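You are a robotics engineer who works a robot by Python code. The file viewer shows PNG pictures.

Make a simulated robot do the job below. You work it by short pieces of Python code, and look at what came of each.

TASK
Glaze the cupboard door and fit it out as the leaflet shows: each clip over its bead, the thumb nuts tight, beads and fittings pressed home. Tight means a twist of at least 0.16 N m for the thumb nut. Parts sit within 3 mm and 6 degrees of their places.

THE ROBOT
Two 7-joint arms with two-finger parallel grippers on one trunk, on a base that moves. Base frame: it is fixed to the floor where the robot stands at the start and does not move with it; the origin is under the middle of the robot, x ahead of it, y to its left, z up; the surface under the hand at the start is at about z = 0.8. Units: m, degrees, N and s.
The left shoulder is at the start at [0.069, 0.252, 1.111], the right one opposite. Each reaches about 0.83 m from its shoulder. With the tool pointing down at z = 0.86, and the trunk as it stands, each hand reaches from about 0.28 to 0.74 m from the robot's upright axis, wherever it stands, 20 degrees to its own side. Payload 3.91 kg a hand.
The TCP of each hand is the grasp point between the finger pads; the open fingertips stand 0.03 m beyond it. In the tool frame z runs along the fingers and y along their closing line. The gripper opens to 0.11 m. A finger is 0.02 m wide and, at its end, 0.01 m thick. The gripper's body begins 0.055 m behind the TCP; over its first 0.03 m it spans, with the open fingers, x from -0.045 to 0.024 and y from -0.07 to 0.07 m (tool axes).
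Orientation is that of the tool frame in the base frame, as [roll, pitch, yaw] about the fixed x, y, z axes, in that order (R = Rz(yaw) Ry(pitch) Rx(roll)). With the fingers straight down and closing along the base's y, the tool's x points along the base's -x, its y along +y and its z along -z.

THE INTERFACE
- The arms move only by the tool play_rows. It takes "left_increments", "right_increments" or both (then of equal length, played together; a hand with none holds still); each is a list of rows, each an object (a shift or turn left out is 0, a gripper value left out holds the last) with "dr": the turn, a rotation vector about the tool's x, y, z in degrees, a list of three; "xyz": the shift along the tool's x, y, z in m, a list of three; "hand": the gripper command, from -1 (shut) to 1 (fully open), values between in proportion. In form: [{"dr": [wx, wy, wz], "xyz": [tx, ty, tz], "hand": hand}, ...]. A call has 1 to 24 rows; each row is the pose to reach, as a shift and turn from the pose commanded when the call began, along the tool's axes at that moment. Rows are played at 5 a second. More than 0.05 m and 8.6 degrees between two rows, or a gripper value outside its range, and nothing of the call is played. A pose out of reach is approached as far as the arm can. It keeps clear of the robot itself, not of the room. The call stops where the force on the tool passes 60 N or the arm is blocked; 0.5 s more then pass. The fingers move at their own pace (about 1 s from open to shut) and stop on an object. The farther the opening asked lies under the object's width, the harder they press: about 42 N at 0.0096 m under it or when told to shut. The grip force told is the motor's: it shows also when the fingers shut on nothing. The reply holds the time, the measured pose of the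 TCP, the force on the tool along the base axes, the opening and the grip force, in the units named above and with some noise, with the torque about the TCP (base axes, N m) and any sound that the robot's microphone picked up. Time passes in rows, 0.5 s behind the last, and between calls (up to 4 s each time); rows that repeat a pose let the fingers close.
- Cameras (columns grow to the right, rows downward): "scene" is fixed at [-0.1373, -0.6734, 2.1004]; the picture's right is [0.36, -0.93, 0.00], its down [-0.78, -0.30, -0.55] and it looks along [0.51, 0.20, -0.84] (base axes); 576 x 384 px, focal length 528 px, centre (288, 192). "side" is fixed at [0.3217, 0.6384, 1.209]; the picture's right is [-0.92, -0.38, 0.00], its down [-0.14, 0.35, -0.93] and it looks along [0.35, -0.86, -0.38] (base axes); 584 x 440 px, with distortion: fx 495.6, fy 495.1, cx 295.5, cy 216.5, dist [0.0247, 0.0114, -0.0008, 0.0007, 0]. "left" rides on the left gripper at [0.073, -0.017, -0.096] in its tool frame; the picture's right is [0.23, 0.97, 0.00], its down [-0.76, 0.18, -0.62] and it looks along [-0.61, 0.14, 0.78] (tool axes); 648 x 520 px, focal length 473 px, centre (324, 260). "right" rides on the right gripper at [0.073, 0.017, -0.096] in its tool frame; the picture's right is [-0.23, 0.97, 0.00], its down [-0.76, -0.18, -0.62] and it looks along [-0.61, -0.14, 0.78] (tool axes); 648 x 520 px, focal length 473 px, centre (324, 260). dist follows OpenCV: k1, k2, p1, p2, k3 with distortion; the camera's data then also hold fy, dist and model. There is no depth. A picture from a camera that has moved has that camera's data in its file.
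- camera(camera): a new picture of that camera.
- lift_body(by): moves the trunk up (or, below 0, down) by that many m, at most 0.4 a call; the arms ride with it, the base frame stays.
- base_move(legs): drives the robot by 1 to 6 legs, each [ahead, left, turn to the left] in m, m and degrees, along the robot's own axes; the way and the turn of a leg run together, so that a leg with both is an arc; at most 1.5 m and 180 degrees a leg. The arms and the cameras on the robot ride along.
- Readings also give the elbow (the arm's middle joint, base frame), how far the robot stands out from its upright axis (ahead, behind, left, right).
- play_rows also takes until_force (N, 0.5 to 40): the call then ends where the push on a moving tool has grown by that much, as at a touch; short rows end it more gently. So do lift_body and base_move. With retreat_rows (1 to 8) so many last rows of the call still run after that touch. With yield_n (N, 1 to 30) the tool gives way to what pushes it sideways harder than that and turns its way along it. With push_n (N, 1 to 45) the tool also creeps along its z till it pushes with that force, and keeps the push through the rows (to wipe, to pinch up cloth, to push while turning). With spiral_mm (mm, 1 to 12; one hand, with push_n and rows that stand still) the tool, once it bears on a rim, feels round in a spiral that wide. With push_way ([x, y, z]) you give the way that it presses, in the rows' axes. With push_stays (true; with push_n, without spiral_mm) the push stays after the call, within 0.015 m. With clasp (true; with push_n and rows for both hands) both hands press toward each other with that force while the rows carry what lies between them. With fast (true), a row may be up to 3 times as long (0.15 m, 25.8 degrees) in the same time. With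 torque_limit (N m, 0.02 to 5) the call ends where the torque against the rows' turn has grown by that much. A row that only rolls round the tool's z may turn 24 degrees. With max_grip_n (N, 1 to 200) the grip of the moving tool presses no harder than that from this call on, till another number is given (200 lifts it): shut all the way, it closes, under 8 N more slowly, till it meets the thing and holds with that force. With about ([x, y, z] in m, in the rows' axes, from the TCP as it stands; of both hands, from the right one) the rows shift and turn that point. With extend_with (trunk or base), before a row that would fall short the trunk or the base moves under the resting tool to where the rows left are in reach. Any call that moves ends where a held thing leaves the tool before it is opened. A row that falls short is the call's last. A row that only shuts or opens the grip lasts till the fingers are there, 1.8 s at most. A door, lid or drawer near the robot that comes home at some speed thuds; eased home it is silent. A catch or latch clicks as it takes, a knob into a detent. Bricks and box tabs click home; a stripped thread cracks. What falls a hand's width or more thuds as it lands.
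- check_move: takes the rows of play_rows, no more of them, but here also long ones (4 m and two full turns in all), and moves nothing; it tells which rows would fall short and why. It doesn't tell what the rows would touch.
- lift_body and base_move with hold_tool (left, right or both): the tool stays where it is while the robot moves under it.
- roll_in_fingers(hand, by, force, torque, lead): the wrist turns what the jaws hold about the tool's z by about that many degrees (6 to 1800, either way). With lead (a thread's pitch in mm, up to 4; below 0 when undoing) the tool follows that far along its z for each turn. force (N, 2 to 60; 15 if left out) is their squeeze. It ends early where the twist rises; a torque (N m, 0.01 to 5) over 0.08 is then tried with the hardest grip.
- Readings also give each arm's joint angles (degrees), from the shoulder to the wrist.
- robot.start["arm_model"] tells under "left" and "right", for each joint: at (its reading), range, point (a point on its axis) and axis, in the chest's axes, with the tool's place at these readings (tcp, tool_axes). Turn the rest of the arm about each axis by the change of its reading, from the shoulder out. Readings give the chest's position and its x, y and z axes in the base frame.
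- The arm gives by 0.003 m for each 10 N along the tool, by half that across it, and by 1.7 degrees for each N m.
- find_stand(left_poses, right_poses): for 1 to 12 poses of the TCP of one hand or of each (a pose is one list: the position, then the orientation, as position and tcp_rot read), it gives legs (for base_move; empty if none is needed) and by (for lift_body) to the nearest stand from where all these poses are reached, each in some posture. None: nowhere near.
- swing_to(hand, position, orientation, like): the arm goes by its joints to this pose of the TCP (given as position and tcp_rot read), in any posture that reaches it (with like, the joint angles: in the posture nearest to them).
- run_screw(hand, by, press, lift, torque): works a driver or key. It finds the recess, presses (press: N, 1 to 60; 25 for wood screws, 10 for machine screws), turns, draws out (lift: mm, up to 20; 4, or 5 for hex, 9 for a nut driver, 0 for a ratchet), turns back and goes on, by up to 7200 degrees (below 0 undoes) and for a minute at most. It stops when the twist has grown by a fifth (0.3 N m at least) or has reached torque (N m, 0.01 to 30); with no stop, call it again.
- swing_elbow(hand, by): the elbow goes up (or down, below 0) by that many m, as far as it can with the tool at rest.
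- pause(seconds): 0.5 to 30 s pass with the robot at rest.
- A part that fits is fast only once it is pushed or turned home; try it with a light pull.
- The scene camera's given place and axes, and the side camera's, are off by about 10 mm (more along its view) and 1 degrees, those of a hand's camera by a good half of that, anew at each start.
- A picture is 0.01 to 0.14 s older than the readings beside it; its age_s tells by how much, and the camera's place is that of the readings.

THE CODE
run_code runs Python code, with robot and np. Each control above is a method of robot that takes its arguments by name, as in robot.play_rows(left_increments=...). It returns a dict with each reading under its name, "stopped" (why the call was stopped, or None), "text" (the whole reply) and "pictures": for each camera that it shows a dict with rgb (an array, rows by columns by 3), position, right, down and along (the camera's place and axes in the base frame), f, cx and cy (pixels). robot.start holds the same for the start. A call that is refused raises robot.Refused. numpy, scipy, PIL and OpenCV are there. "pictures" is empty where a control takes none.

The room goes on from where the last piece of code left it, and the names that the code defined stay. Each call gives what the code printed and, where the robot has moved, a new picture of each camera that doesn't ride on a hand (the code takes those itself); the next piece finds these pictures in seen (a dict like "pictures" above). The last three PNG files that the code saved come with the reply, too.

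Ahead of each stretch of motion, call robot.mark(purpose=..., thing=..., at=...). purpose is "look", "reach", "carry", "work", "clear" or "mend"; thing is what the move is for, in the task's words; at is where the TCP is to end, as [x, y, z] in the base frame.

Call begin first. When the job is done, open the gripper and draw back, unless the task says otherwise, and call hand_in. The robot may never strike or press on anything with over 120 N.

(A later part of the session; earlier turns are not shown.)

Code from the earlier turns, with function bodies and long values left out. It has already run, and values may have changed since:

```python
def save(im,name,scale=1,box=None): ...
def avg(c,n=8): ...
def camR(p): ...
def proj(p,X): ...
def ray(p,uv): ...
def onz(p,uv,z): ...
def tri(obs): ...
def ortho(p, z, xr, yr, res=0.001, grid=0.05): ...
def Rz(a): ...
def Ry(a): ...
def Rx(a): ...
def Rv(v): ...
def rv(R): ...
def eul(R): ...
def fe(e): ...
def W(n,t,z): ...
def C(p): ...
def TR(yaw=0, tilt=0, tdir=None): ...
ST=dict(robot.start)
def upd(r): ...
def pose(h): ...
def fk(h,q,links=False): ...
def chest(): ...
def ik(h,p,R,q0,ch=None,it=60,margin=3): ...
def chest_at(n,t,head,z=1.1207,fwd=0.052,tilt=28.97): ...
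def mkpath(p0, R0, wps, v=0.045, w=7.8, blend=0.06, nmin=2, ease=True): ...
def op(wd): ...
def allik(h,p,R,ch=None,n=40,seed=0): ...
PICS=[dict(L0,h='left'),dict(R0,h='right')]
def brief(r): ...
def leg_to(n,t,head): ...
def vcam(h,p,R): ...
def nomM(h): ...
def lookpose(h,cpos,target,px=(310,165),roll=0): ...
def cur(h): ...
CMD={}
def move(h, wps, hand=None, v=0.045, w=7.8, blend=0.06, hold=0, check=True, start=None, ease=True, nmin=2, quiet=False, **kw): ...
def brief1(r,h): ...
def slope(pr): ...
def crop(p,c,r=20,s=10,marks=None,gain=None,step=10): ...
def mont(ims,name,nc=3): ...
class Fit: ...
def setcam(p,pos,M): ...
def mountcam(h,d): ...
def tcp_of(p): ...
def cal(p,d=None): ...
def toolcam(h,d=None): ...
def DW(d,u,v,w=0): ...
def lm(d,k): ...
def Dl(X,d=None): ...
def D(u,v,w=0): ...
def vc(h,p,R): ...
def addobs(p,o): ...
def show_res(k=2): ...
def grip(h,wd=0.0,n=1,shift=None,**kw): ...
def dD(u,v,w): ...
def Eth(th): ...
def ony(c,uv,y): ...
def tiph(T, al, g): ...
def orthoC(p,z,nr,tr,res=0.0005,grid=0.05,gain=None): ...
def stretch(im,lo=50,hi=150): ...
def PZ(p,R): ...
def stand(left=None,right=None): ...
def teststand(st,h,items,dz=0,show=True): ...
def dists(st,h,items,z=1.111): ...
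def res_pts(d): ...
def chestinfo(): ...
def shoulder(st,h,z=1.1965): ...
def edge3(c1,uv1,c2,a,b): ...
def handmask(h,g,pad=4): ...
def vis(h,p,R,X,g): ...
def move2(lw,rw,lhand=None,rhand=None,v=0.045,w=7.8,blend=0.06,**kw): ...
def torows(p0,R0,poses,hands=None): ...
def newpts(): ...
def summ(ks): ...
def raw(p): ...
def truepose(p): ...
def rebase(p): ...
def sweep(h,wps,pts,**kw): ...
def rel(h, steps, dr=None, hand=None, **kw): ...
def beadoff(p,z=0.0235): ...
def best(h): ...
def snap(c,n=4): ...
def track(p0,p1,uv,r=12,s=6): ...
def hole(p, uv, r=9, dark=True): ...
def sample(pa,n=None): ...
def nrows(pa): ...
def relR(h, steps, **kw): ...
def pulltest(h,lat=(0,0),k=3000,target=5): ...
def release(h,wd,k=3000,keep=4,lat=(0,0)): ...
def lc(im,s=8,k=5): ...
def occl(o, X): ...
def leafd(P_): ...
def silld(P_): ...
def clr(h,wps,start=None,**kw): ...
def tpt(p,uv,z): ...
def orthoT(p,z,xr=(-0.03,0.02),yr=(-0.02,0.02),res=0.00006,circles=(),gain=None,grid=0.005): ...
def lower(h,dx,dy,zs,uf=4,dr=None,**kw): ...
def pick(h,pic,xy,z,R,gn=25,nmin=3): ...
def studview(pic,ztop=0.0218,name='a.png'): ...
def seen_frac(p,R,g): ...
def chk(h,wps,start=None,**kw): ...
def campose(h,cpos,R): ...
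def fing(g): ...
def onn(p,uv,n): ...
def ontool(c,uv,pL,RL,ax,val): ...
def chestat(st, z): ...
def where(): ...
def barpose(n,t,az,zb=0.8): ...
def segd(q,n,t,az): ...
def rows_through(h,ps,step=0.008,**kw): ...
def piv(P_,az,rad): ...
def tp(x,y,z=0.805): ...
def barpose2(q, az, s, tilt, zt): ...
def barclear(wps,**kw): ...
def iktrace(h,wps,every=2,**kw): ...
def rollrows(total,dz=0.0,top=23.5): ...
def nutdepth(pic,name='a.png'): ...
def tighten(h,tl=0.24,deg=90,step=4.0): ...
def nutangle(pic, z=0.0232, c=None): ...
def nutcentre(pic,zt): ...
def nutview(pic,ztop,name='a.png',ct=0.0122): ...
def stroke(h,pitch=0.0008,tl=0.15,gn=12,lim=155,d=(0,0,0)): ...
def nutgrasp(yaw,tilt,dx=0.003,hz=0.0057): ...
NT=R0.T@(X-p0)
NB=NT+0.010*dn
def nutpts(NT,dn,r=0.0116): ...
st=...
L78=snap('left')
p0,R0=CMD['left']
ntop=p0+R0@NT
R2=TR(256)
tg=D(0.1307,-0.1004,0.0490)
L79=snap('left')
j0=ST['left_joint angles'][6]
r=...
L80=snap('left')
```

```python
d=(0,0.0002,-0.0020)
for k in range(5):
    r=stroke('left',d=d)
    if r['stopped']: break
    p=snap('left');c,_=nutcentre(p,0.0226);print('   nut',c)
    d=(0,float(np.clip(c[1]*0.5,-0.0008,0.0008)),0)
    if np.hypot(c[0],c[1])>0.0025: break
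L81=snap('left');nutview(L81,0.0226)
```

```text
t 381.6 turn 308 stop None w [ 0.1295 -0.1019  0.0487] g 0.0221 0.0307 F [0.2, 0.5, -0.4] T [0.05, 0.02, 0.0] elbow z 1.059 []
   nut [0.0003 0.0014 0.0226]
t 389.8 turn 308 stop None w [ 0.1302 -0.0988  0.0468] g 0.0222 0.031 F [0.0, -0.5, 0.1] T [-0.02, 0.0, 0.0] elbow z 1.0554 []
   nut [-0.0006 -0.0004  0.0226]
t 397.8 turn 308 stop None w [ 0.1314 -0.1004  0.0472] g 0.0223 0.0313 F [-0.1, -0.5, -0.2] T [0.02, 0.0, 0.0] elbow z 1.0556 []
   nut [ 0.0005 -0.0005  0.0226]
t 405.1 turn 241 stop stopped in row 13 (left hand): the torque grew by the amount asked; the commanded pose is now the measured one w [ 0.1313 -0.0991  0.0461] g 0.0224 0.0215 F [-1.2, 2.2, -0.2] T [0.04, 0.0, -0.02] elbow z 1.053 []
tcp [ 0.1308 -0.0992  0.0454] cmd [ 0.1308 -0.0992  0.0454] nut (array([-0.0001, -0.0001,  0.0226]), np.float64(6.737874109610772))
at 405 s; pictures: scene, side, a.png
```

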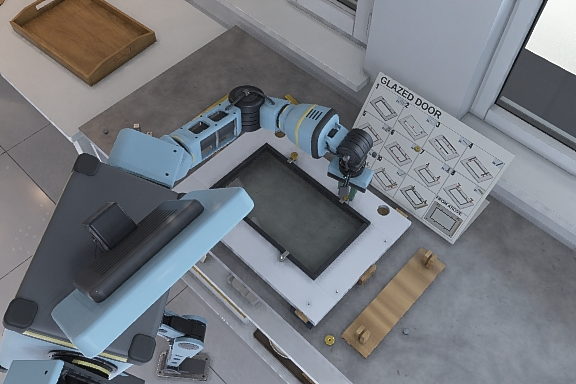

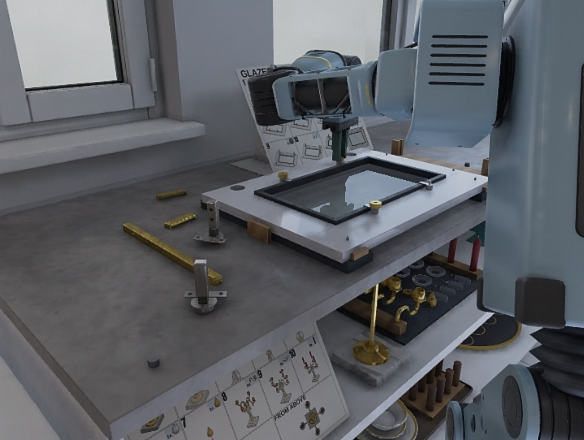

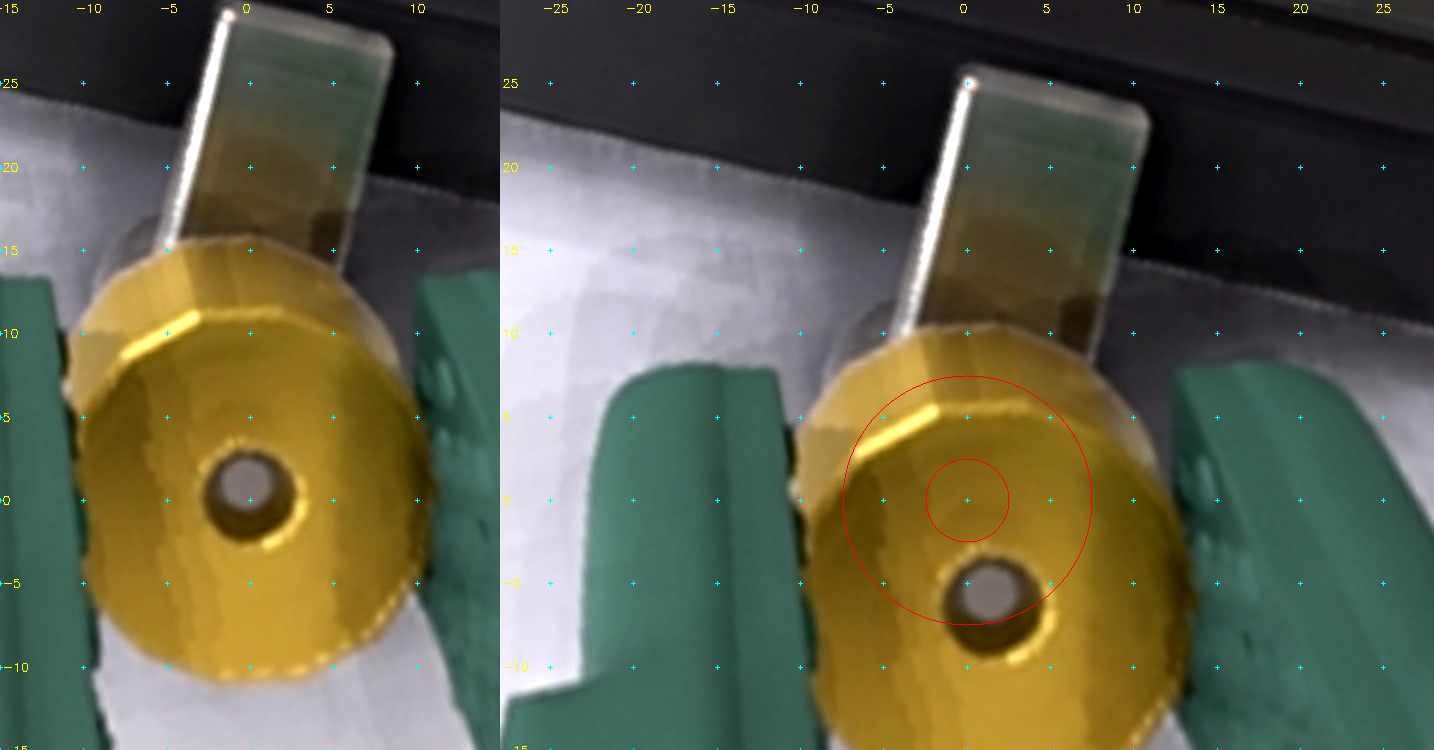

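```python
r=tighten('left',tl=0.25)
L82=snap('left');nutview(L82,0.0226);where()
```

```text
t 406.6 stopped: stopped in row 4 (left hand): the torque grew by the amount asked; the commanded pose is now the measured one | left C [ 0.8327 -0.2395  0.8837] rot [179.9, 0.0, 160.9] F(C) [ 0.2 -0.4 -0.1] T(C) [ 0.1  -0.03 -0.02] open 0.0211 31.6 q [95.3, 63.2, -63.8, 90.9, -100.4, 94.9, -96.5] chest [0.1483, -0.1757, 1.12]
  > left joints allow a turn about the tool's z of: [70.0, -270.0]
  > stopped in row 4 (left hand): the torque grew by the amount asked; the commanded pose is now the measured one
turned 9.5
tcp [ 0.1311 -0.0992  0.046 ] cmd [ 0.1311 -0.0992  0.046 ] nut (array([-0.0002, -0.    ,  0.0226]), np.float64(6.4820448144285745))
base [ 0.177 -0.062] -55.1 {'left': array([0.421, 0.026, 1.11 ]), 'right': array([ 0.008, -0.263,  1.11 ])} elbows [0.75 0.06 1.05] [-0.1  -0.57  1.2 ]
at 407 s; pictures: scene, side, a.png
```

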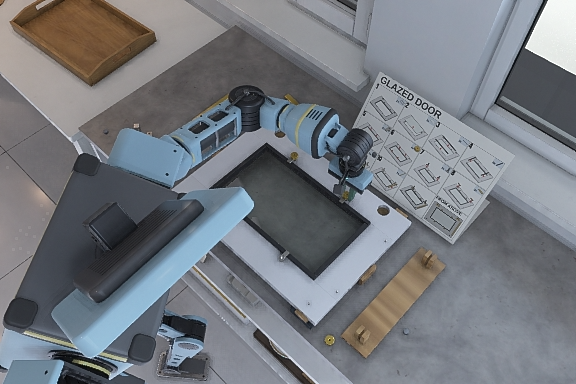

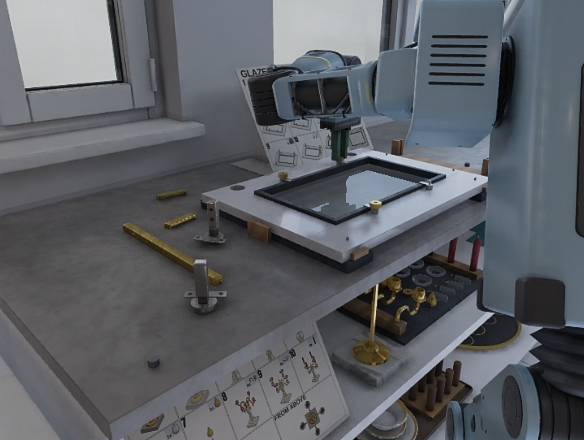

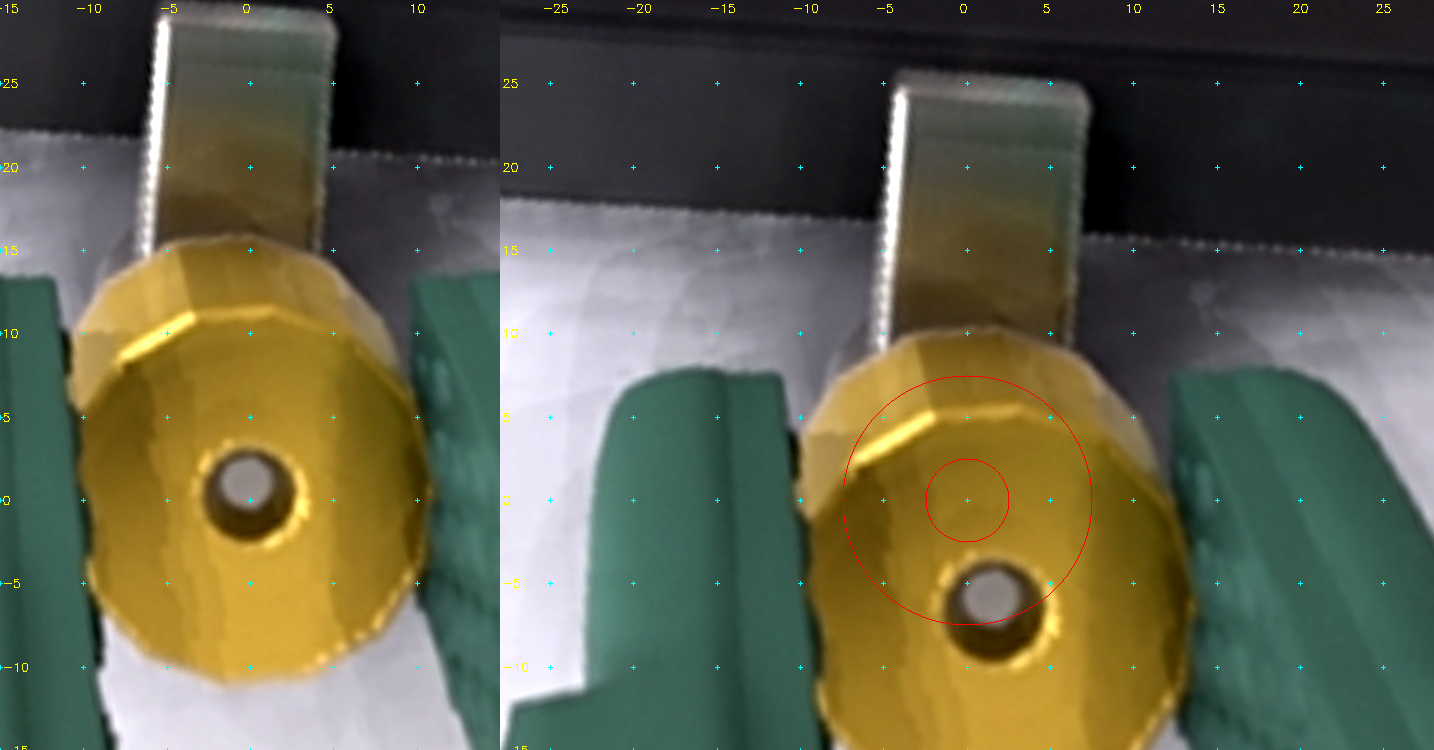

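```python
p0,R0=CMD['left'];ND=W(0.5048,-0.4681,0.80)
for yawD in (110,135):
    RD=TR(yawD)
    wps=[(p0+np.array([0,0,0.035]),R0),(W(0.60,-0.43,0.925),TR(yawD-25)),(ND+np.array([0,0,0.0625]),RD)]
    clr('left',wps);chk('left',wps)
    wps2=wps+[(ND+np.array([0,0,0.0325]),RD),(ND+np.array([0,0,0.11]),RD),(D(-0.130,-0.1011,0.075),TR(200)),(D(-0.130,-0.1011,0.05),TR(200))]
    iktrace('left',wps2,every=5)
```

```text
min leaflet (np.float64(0.85), 0.126) min sill/wall (np.float64(0.85), 0.281) rows 17
left 17 rows: every row is in reach
0.88 [ 98.  63. -63.  92. -99.  98. -95.] 0.0 0.0 elbow [0.75 0.05 1.06]
1.49 [ 100.   48.  -63.   98. -101.  104.  -37.] 0.0 0.0 elbow [ 0.74 -0.03  1.04]
1.96 [ 101.   28.  -64.   93. -105.  107.   15.] 0.0 0.0 elbow [ 0.7  -0.14  1.03]
5.07 [  98.   15.  -64.   93. -111.  110.   61.] 0.0 0.0 elbow [ 0.65 -0.19  1.  ]
5.5 [  93.   31.  -61.  114. -105.  112.  105.] 0.0 0.0 elbow [ 0.7  -0.12  0.99]
5.93 [  86.   47.  -55.  132. -100.  111.  144.] 0.0 0.0 elbow [ 0.73 -0.02  0.99]
7.0 [  82.   51.  -55.  134. -103.  108.  148.] 0.0 0.0 elbow [0.73 0.01 0.99]
min leaflet (np.float64(0.88), 0.126) min sill/wall (np.float64(0.88), 0.28) rows 20
left 20 rows: every row is in reach
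0.89 [ 98.  63. -63.  92. -99.  98. -95.] 0.0 0.0 elbow [0.75 0.05 1.06]
1.37 [  99.   52.  -62.   97. -101.  103.  -41.] 0.0 0.0 elbow [ 0.75 -0.01  1.05]
1.73 [ 100.   38.  -63.   97. -104.  106.   10.] 0.0 0.0 elbow [ 0.73 -0.09  1.03]
2.41 [  98.   21.  -64.   91. -110.  107.   58.] 0.0 0.0 elbow [ 0.67 -0.17  1.01]
5.31 [  95.   24.  -62.  105. -108.  112.  103.] 0.0 0.0 elbow [ 0.68 -0.15  0.99]
5.91 [  87.   46.  -56.  131. -101.  111.  144.] 0.0 0.0 elbow [ 0.73 -0.03  0.99]
7.0 [  83.   51.  -55.  134. -103.  108.  149.] 0.0 0.0 elbow [0.73 0.01 0.99]
at 407 s; pictures: scene, side
```

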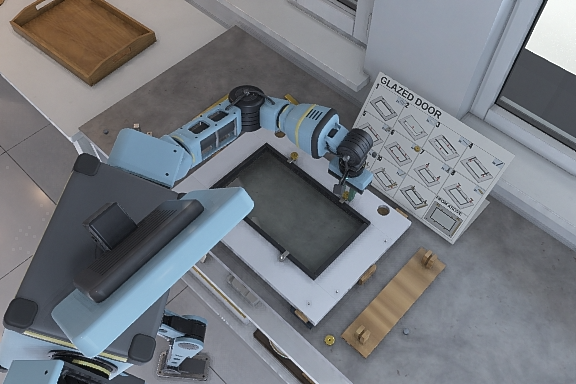

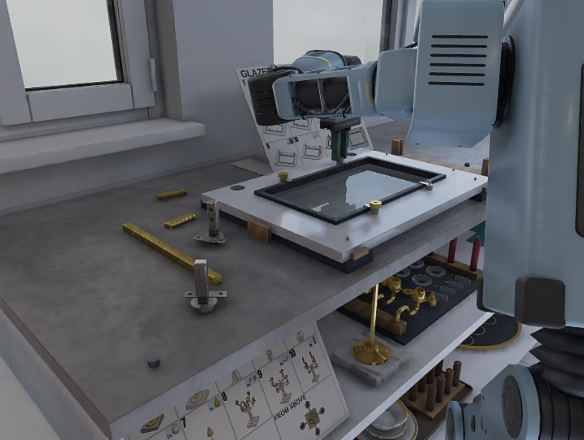

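```python
RD=TR(135)
wps=[(p0+np.array([0,0,0.035]),R0),(W(0.60,-0.43,0.925),TR(108)),(ND+np.array([0,0,0.060]),RD)]
robot.mark(purpose='clear',thing='thumb nut',at=[float(x) for x in wps[0][0]])
grip('left',0.036,n=1)
robot.mark(purpose='reach',thing='thumb nut',at=[float(x) for x in ND+np.array([0,0,0.0325])])
r=move('left',wps,hold=1)
L83=snap('left');save(L83['rgb'],'a.png');zt=L83['tcp'][0][2]-0.810
print(C(L83['tcp'][0]),C(CMD['left'][0]),zt)
save(orthoT(L83,zt,xr=(-0.025,0.025),yr=(-0.03,0.03),gain='auto',res=0.0001),'b.png');print(nutcentre(L83,zt))
```

```text
t 407.1 stopped: None | left C [ 0.8326 -0.2394  0.8836] rot [179.9, 0.0, 160.9] F(C) [-0.4  0.  -0.3] T(C) [0.01 0.01 0.02] open 0.0362 0.0 q [95.3, 63.2, -63.8, 90.9, -100.4, 94.9, -96.5] chest [0.1482, -0.1757, 1.12]
  > left joints allow a turn about the tool's z of: [70.0, -270.0]
t 411.6 stopped: None | left C [ 0.5053 -0.4682  0.8608] rot [-179.7, -0.2, -67.7] F(C) [-0.3  0.8  0.4] T(C) [-0.03 -0.    0.01] open 0.0362 0.1 q [102.8, 15.0, -78.0, 86.7, -106.3, 96.7, 79.2] chest [0.1483, -0.1759, 1.1192]
  > left joints allow a turn about the tool's z of: [250.0, -100.0]
[ 0.5043 -0.4683  0.8604] [ 0.5048 -0.4681  0.86  ] 0.050421114737360107
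(array([-0.0002, -0.0011,  0.0504]), np.float64(6.918514951554815))
at 412 s; pictures: scene, side, a.png, b.png
```

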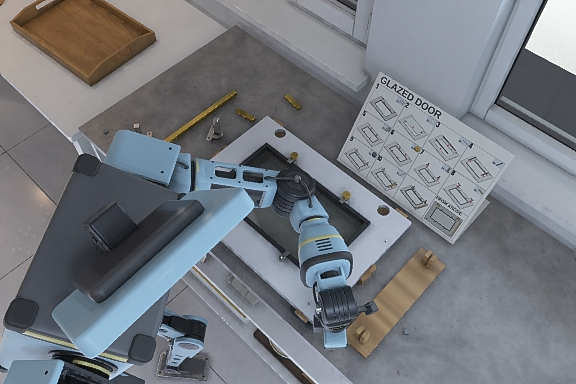

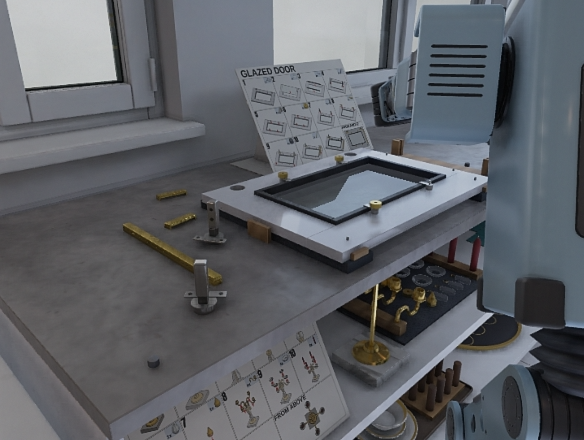

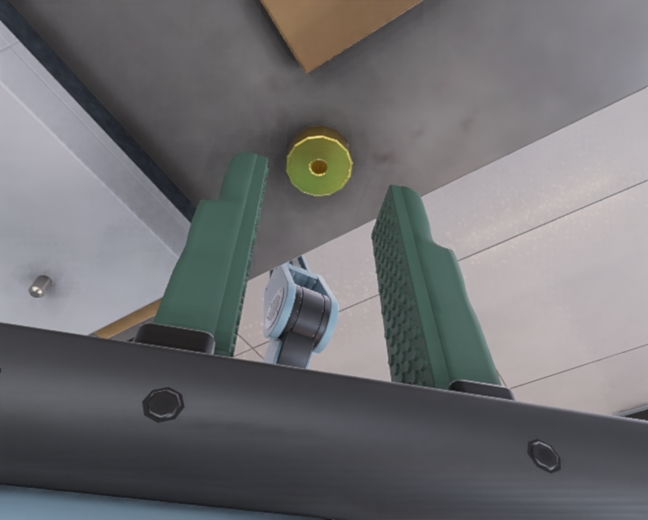

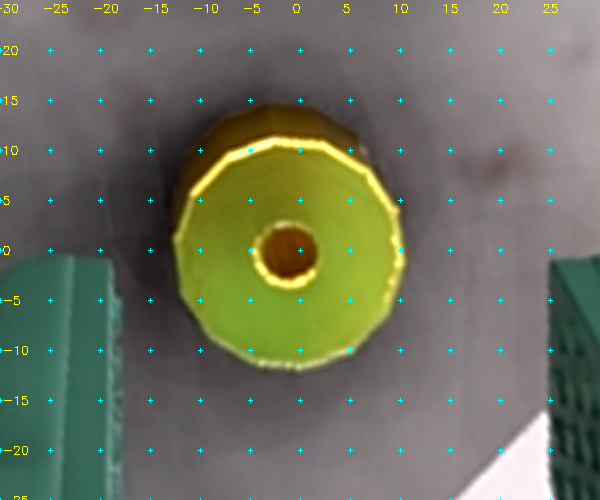

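```python
r=pick('left',L83,(-0.0002,-0.0011),0.8325,RD,gn=25)
assert 0.0195<r['left_opening']<0.0245
L84=snap('left');c,_=nutcentre(L84,L84['tcp'][0][2]-0.810);print(c)
RN=TR(203);p0,R0=CMD['left']
tg=D(-0.130,-0.1011,0.0655)
wps=[(p0+np.array([0,0,0.085]),TR(142)),(tg+np.array([0,0,0.02]),TR(196)),(tg,RN)]
chk('left',wps);sweep('left',wps,[(0,0,0.033)])
```

```text
t 412.6 stopped: None | left C [ 0.5035 -0.4682  0.8318] rot [-179.7, -0.2, -67.8] F(C) [-0.7  0.2  0.2] T(C) [ 0.02 -0.   -0.03] open 0.0362 0.0 q [100.5, 15.0, -79.5, 85.7, -108.4, 94.1, 78.4] chest [0.1483, -0.1758, 1.1191]
  > left joints allow a turn about the tool's z of: [250.0, -100.0]
t 413.8 stopped: None | left C [ 0.5037 -0.468   0.8329] rot [-179.7, -0.2, -67.8] F(C) [ 0.4  0.3 -1.3] T(C) [0.   0.02 0.01] open 0.0219 24.6 q [100.6, 15.0, -79.4, 85.7, -108.3, 94.2, 78.4] chest [0.1483, -0.1759, 1.1191]
  > left joints allow a turn about the tool's z of: [250.0, -100.0]
[0.0006 0.0001 0.0227]
left 12 rows: every row is in reach
0.3 [[0.505, -0.467, 0.825]]
0.91 [[0.507, -0.459, 0.866]]
1.14 [[0.515, -0.434, 0.884]]
1.28 [[0.524, -0.403, 0.886]]
1.42 [[0.533, -0.372, 0.887]]
1.56 [[0.542, -0.341, 0.888]]
1.7 [[0.551, -0.31, 0.888]]
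1.83 [[0.56, -0.279, 0.889]]
1.97 [[0.568, -0.254, 0.886]]
2.52 [[0.571, -0.241, 0.88]]
2.89 [[0.571, -0.241, 0.872]]
3.0 [[0.571, -0.241, 0.87]]
at 414 s; pictures: scene, side
```

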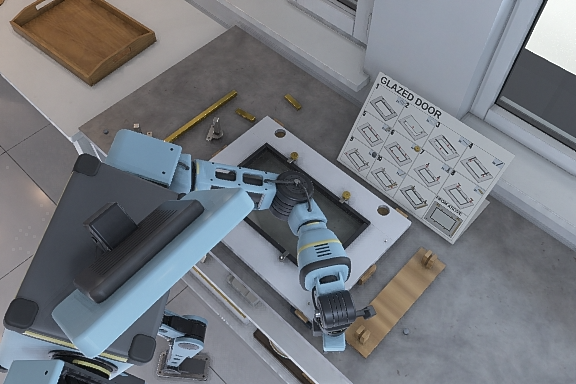

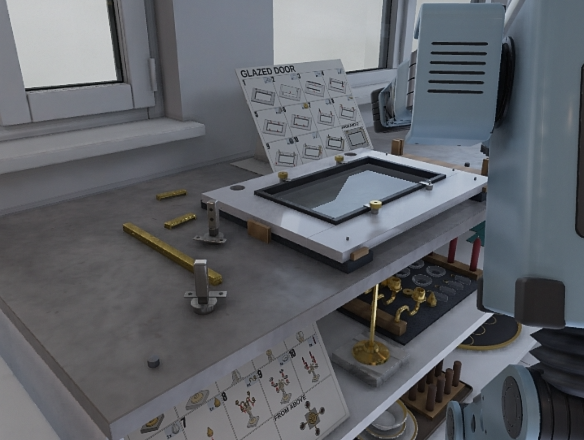

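```python
tg=D(-0.130,-0.1011,0.086)
wps=[(p0+np.array([0,0,0.09]),TR(142)),(tg+np.array([0,0,0.004]),TR(200)),(tg,RN)]
robot.mark(purpose='carry',thing='thumb nut',at=[float(x) for x in D(-0.130,-0.1011,0.049)])
r=move('left',wps,hold=1)
L85=snap('left');w_=Dl(L85['tcp'][0])[2];print(Dl(L85['tcp'][0]).round(4),Dl(CMD['left'][0]).round(4),nutcentre(L85,0.0227))
mont([orthoT(L85,w_-0.022,xr=(-0.012,0.016),yr=(-0.012,0.012),res=0.00004,gain='auto',circles=[(0,0,0.0025)]),orthoT(L85,w_-0.0125,xr=(-0.012,0.016),yr=(-0.012,0.012),res=0.00004,gain='auto',circles=[(0,0,0.0072)])],'a.png',2)
```

```text
t 416.6 stopped: None | left C [ 0.5715 -0.242   0.9251] rot [180.0, -0.2, 0.2] F(C) [-0.1  0.2 -0.4] T(C) [ 0.   -0.01  0.02] open 0.0219 24.7 q [104.6, 55.1, -73.1, 133.6, -92.6, 99.4, 155.1] chest [0.1491, -0.1739, 1.121]
  > left joints allow a turn about the tool's z of: [320.0, -10.0]
[-0.1305 -0.1021  0.0874] [-0.13   -0.1011  0.086 ] (array([0.0005, 0.0001, 0.0227]), np.float64(8.171015764704538))
at 417 s; pictures: scene, side, a.png
```

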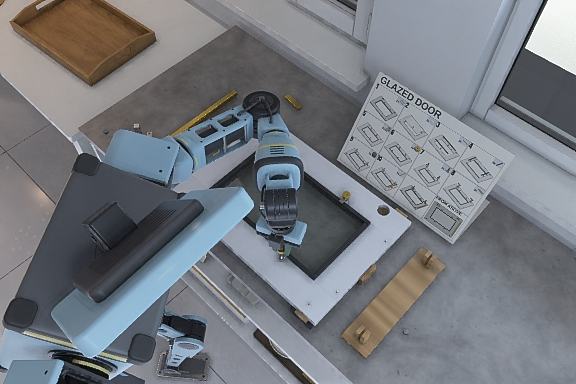

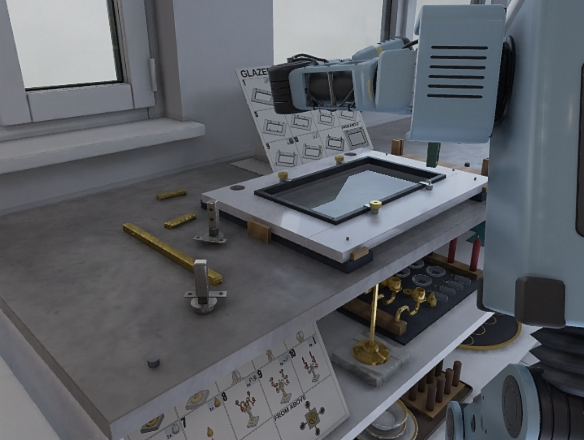

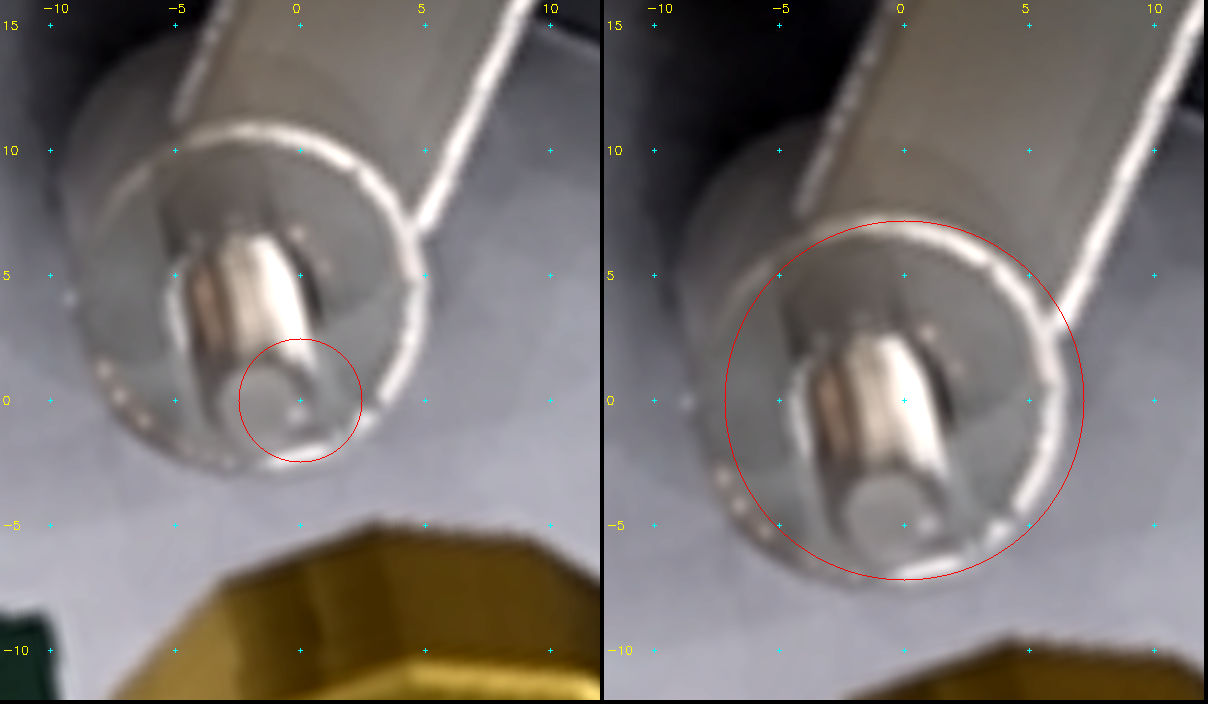

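```python
r=lower('left',-0.0010,-0.0012,[0.012,0.022,0.028,0.032,0.035,0.0378],uf=2.5)
L86=snap('left');nutview(L86,0.0227)
```

```text
t 419.1 stopped: stopped in row 6 (left hand): the force on the tool changed by as much as was asked; the commanded pose now lies on the row's line, as far along as the tool got | left C [ 0.5685 -0.2408  0.8862] rot [180.0, -0.2, 0.1] F(C) [0.2 2.6 0.7] T(C) [ 0.04  0.02 -0.01] open 0.0219 24.7 q [100.6, 55.5, -77.0, 133.5, -99.0, 95.6, 154.3] chest [0.1492, -0.1735, 1.123]
  > left joints allow a turn about the tool's z of: [320.0, -20.0]
  > stopped in row 6 (left hand): the force on the tool changed by as much as was asked; the commanded pose now lies on the row's line, as far along as the tool got
   door-local [-0.1326 -0.1006  0.0487]
tcp [-0.1326 -0.1006  0.0487] cmd [-0.1326 -0.1006  0.0487] nut (array([0.0007, 0.0001, 0.0227]), np.float64(8.177100370331926))
at 419 s; pictures: scene, side, a.png
```

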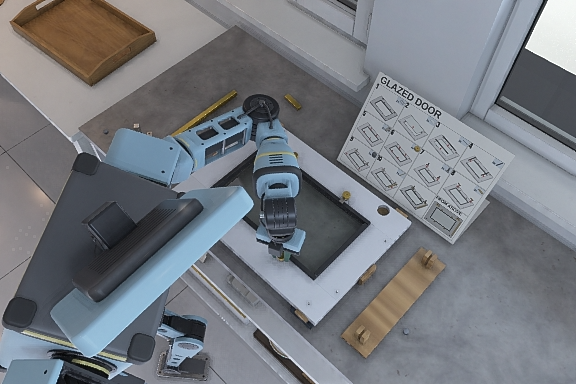

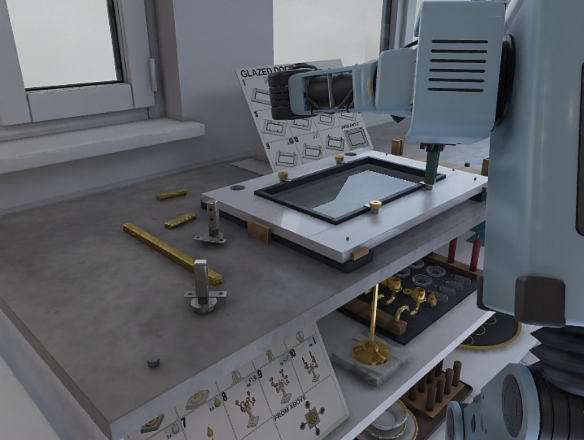

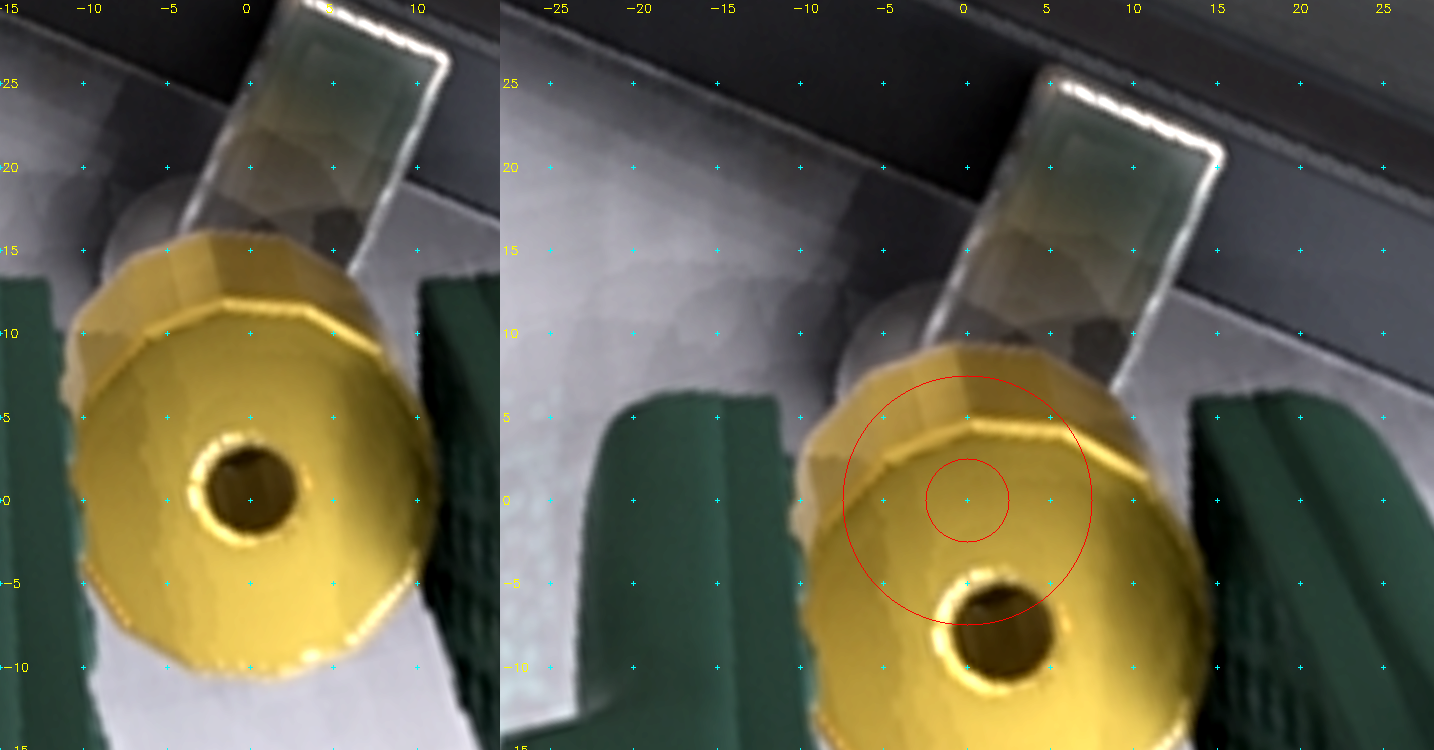

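```python
robot.mark(purpose='work',thing='thumb nut',at=[float(x) for x in D(-0.131,-0.1008,0.046)])
j0=ST['left_joint angles'][6];sh=[0.0002,-0.0003,0.0]
r=robot.play_rows(left_increments=[dict(r_,xyz=sh) for r_ in rollrows(308,0)],push_n=3.5,torque_limit=0.15,about=[0.0007,0.0001,0.0]);brief1(r,'left');CMD.pop('left',None)
print('turned',j0-r['left_joint angles'][6],Dl(r['left_position']).round(4))
if not r['stopped']:
    r=robot.play_rows(left_increments=[{'xyz':[0,0,-0.001]},{'xyz':[0.0007,0,-0.0020],'hand':op(0.031)}]);brief1(r,'left')
L87=snap('left');CMD['left']=best('left');nutview(L87,0.0226)
```

```text
t 423.4 stopped: None | left C [ 0.5701 -0.2424  0.8865] rot [-179.9, 0.0, 52.1] F(C) [ 0.1 -0.5  2.2] T(C) [ 0.04 -0.01  0.02] open 0.0219 24.0 q [102.7, 55.9, -79.5, 133.3, -98.5, 93.9, -153.8] chest [0.149, -0.1735, 1.123]
  > left joints allow a turn about the tool's z of: [20.0, -330.0]
turned 308.1 [-0.1312 -0.1025  0.0489]
t 424.1 stopped: None | left C [ 0.5705 -0.2405  0.887 ] rot [-179.9, 0.0, 52.0] F(C) [0.3 0.5 0.1] T(C) [ 0.    0.02 -0.02] open 0.0307 0.0 q [102.8, 55.8, -79.4, 133.4, -98.4, 94.1, -153.8] chest [0.1491, -0.1736, 1.123]
  > left joints allow a turn about the tool's z of: [20.0, -330.0]
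tcp [-0.1308 -0.1007  0.0489] cmd [-0.1308 -0.1007  0.0489] nut (array([ 0.0013, -0.    ,  0.0226]), np.float64(8.125848079754512))
at 424 s; pictures: scene, side, a.png
```

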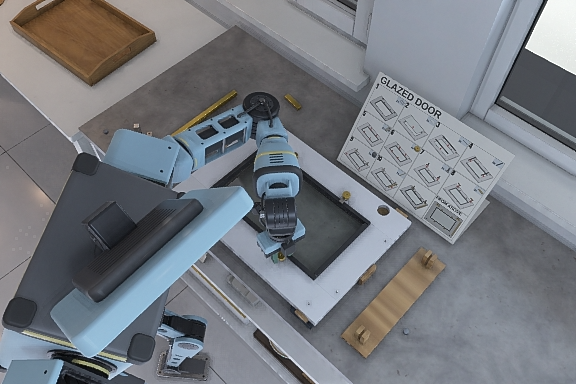

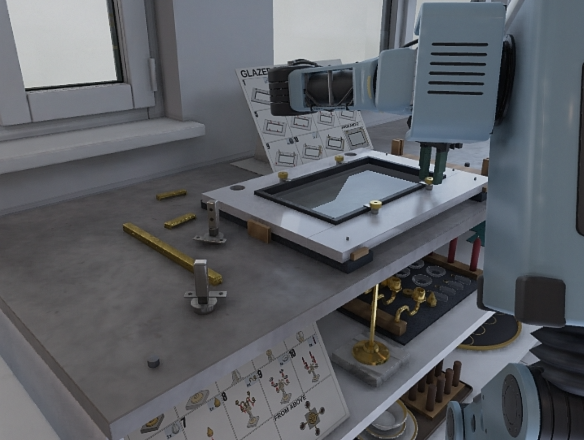

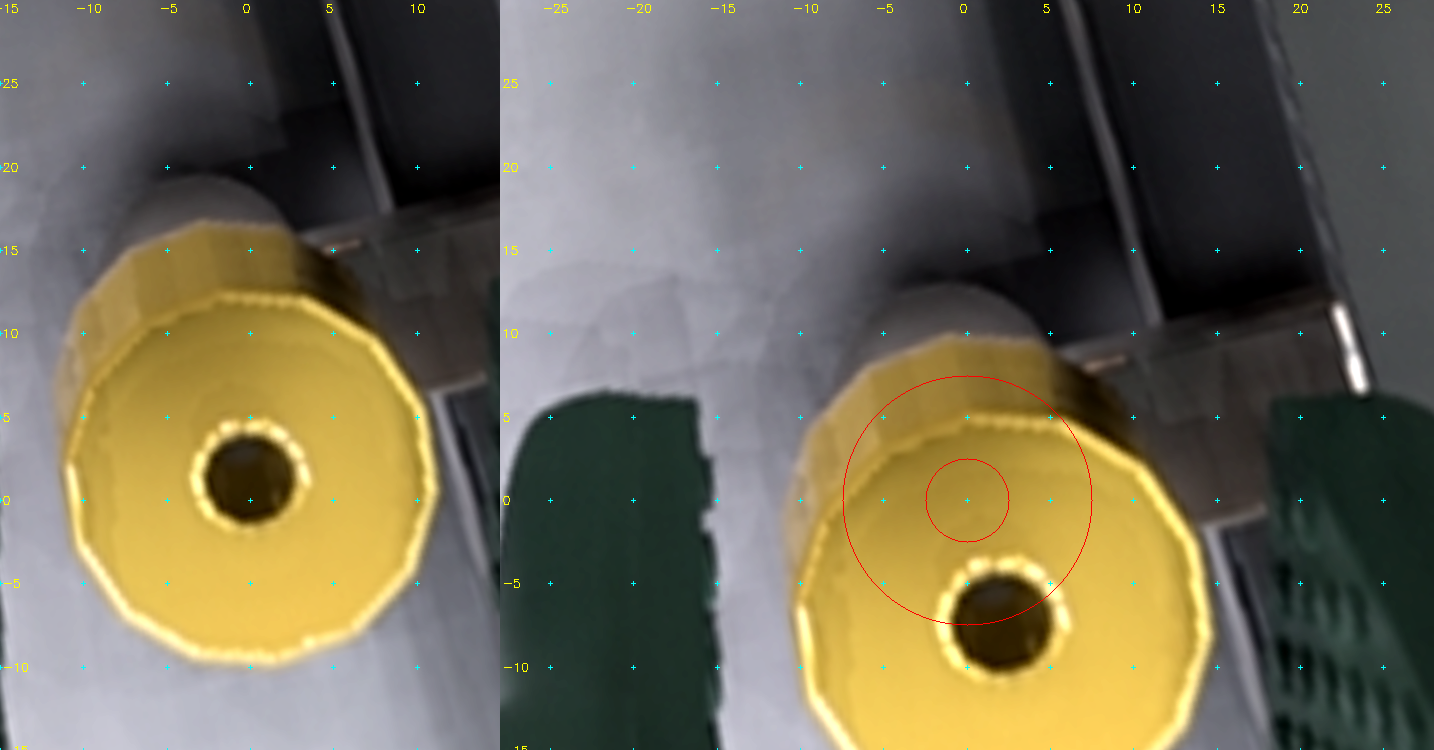

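```python
d=(0.0005,0,0)
for k in range(6):
    r=stroke('left',d=d)
    if r['stopped']: break
    p=snap('left');c,_=nutcentre(p,0.0226);print('   nut',c)
    d=(0,float(np.clip(c[1]*0.4,-0.0008,0.0008)),0)
    if np.hypot(c[0],c[1])>0.0025 or Dl(p['tcp'][0])[2]<0.0445: break
L88=snap('left');nutview(L88,0.0226)
```

```text
t 432.1 turn 308 stop None w [-0.1311 -0.1002  0.0493] g 0.0224 0.0309 F [-0.2, -0.7, 0.5] T [0.02, -0.02, -0.01] elbow z 1.0595 []
   nut [ 0.0006 -0.      0.0226]
t 440.2 turn 308 stop None w [-0.1312 -0.1004  0.0488] g 0.0215 0.0313 F [-1.0, -0.4, -0.1] T [0.02, 0.01, 0.0] elbow z 1.0627 []
   nut [0.0005 0.     0.0226]
t 448.4 turn 308 stop None w [-0.1303 -0.0999  0.0472] g 0.0216 0.0316 F [0.1, -0.1, -0.2] T [0.03, -0.01, -0.03] elbow z 1.0598 []
   nut [-0.0002  0.      0.0226]
t 458.0 turn 308 stop None w [-0.1292 -0.1012  0.0467] g 0.022 0.0308 F [-0.1, -0.4, 0.3] T [0.01, -0.02, 0.02] elbow z 1.0608 []
   nut [-0.0007  0.0001  0.0226]
t 463.6 turn 40 stop stopped in row 3 (left hand): the torque grew by the amount asked; the commanded pose is now the measured one w [-0.13   -0.1004  0.0472] g 0.0223 0.0217 F [-1.0, 0.6, 0.2] T [0.0, 0.03, 0.0] elbow z 1.0239 []
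tcp [-0.1299 -0.1007  0.0467] cmd [-0.1299 -0.1007  0.0467] nut (array([-0.0002,  0.0001,  0.0226]), np.float64(6.389306918834871))
at 464 s; pictures: scene, side, a.png
```

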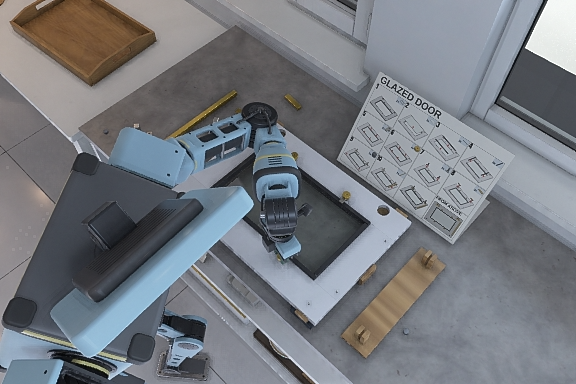

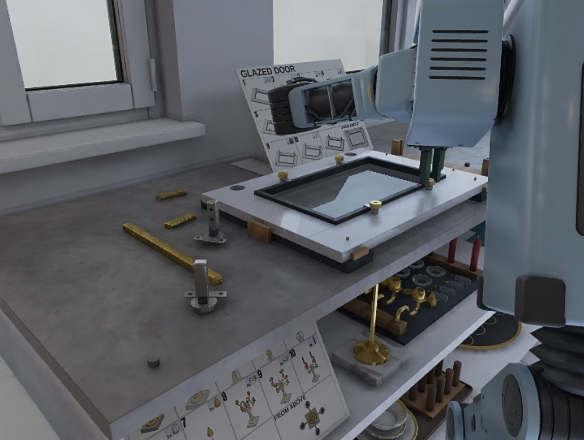

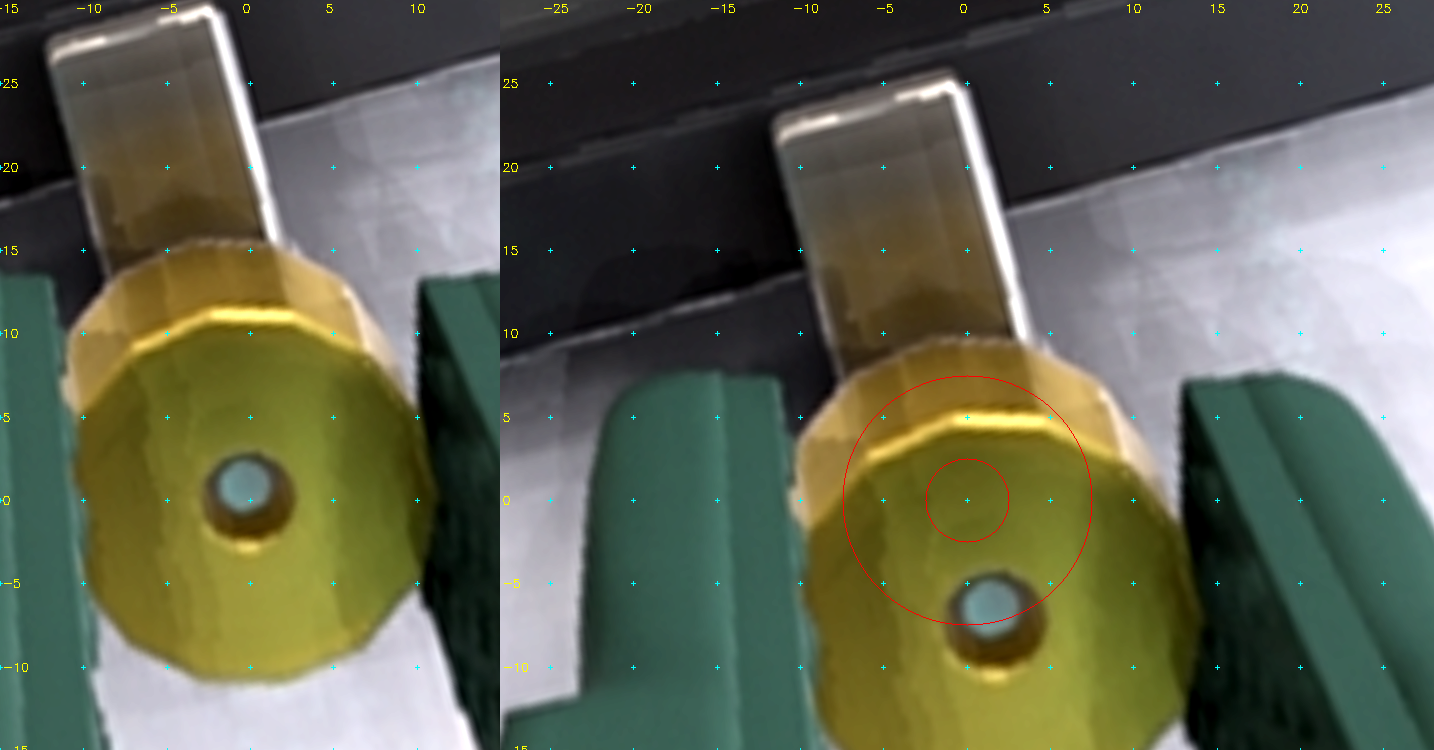

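```python
r=tighten('left',tl=0.25)
L89=snap('left');nutview(L89,0.0226);where()
```

```text
t 464.9 stopped: stopped in row 4 (left hand): the torque grew by the amount asked; the commanded pose is now the measured one | left C [ 0.5713 -0.2404  0.8848] rot [179.9, 0.0, -46.7] F(C) [0.1 1.5 0.7] T(C) [0.05 0.01 0.03] open 0.021 30.7 q [92.3, 54.4, -68.1, 133.3, -101.2, 100.0, 106.1] chest [0.1488, -0.1746, 1.1222]
  > left joints allow a turn about the tool's z of: [280.0, -70.0]
  > stopped in row 4 (left hand): the torque grew by the amount asked; the commanded pose is now the measured one
turned 7.5
tcp [-0.1304 -0.1006  0.0469] cmd [-0.1304 -0.1006  0.0469] nut (array([-0.0001,  0.0002,  0.0226]), np.float64(6.378399668244829))
base [ 0.177 -0.062] -55.1 {'left': array([0.421, 0.027, 1.113]), 'right': array([ 0.009, -0.262,  1.113])} elbows [0.74 0.01 1.02] [-0.1  -0.57  1.2 ]
at 465 s; pictures: scene, side, a.png
```

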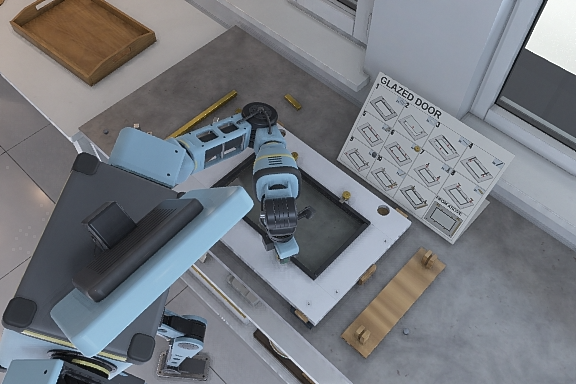

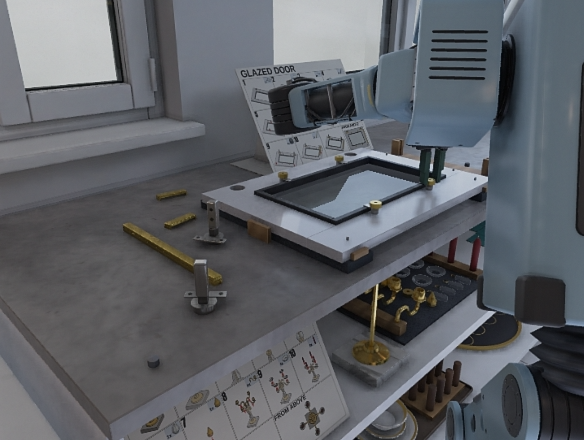

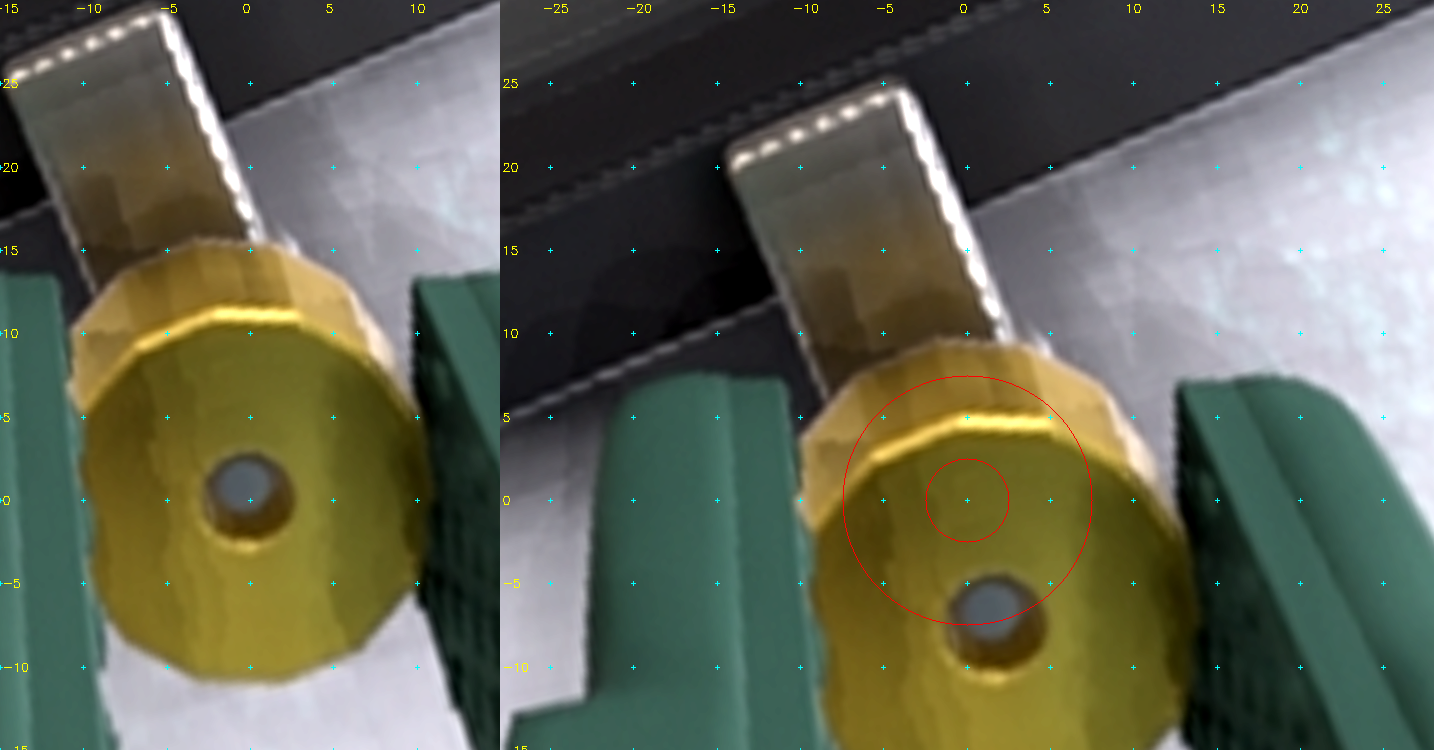

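```python
import os,glob
print(sorted(glob.glob('*.png')))
def views(X,n=6,margin=30):
    o=[]
    for i,p in enumerate(PICS):
        try: pc=cal(p) if 'cal' in globals() and False else p
        except: pc=p
        d=X-np.asarray(p['position']);z=d@np.asarray(p['along'])
        if z<0.05: continue
        uv=proj(p,X)
        if margin<uv[0]<648-margin and margin<uv[1]<330: o.append((round(float(np.linalg.norm(d)),3),i,p['h'],p['t'],uv.round(0).tolist()))
    return sorted(o)[:n]
print('leaflet',views(W(1.0,-0.3,0.9),10))
print('hingeA',views(W(0.58,0.36,0.82),10))
print('hingeB',views(W(0.757,0.2147,0.82),10))
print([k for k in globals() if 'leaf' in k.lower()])
```

```text
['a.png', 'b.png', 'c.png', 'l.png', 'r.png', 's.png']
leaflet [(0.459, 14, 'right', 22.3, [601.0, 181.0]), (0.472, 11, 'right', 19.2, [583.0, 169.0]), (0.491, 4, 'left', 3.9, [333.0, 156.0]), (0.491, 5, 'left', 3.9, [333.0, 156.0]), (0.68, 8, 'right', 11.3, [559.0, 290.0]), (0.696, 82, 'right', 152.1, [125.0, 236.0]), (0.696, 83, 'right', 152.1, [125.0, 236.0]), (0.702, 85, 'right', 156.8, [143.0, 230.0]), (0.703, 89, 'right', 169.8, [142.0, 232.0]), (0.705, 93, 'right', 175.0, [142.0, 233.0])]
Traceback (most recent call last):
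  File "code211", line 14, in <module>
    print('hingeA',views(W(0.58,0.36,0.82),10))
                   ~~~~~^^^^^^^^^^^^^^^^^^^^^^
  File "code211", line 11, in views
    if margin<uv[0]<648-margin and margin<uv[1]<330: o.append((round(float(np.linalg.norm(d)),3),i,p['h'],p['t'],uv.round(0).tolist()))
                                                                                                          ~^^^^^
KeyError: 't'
at 465 s; pictures: none, as the robot has not moved
```

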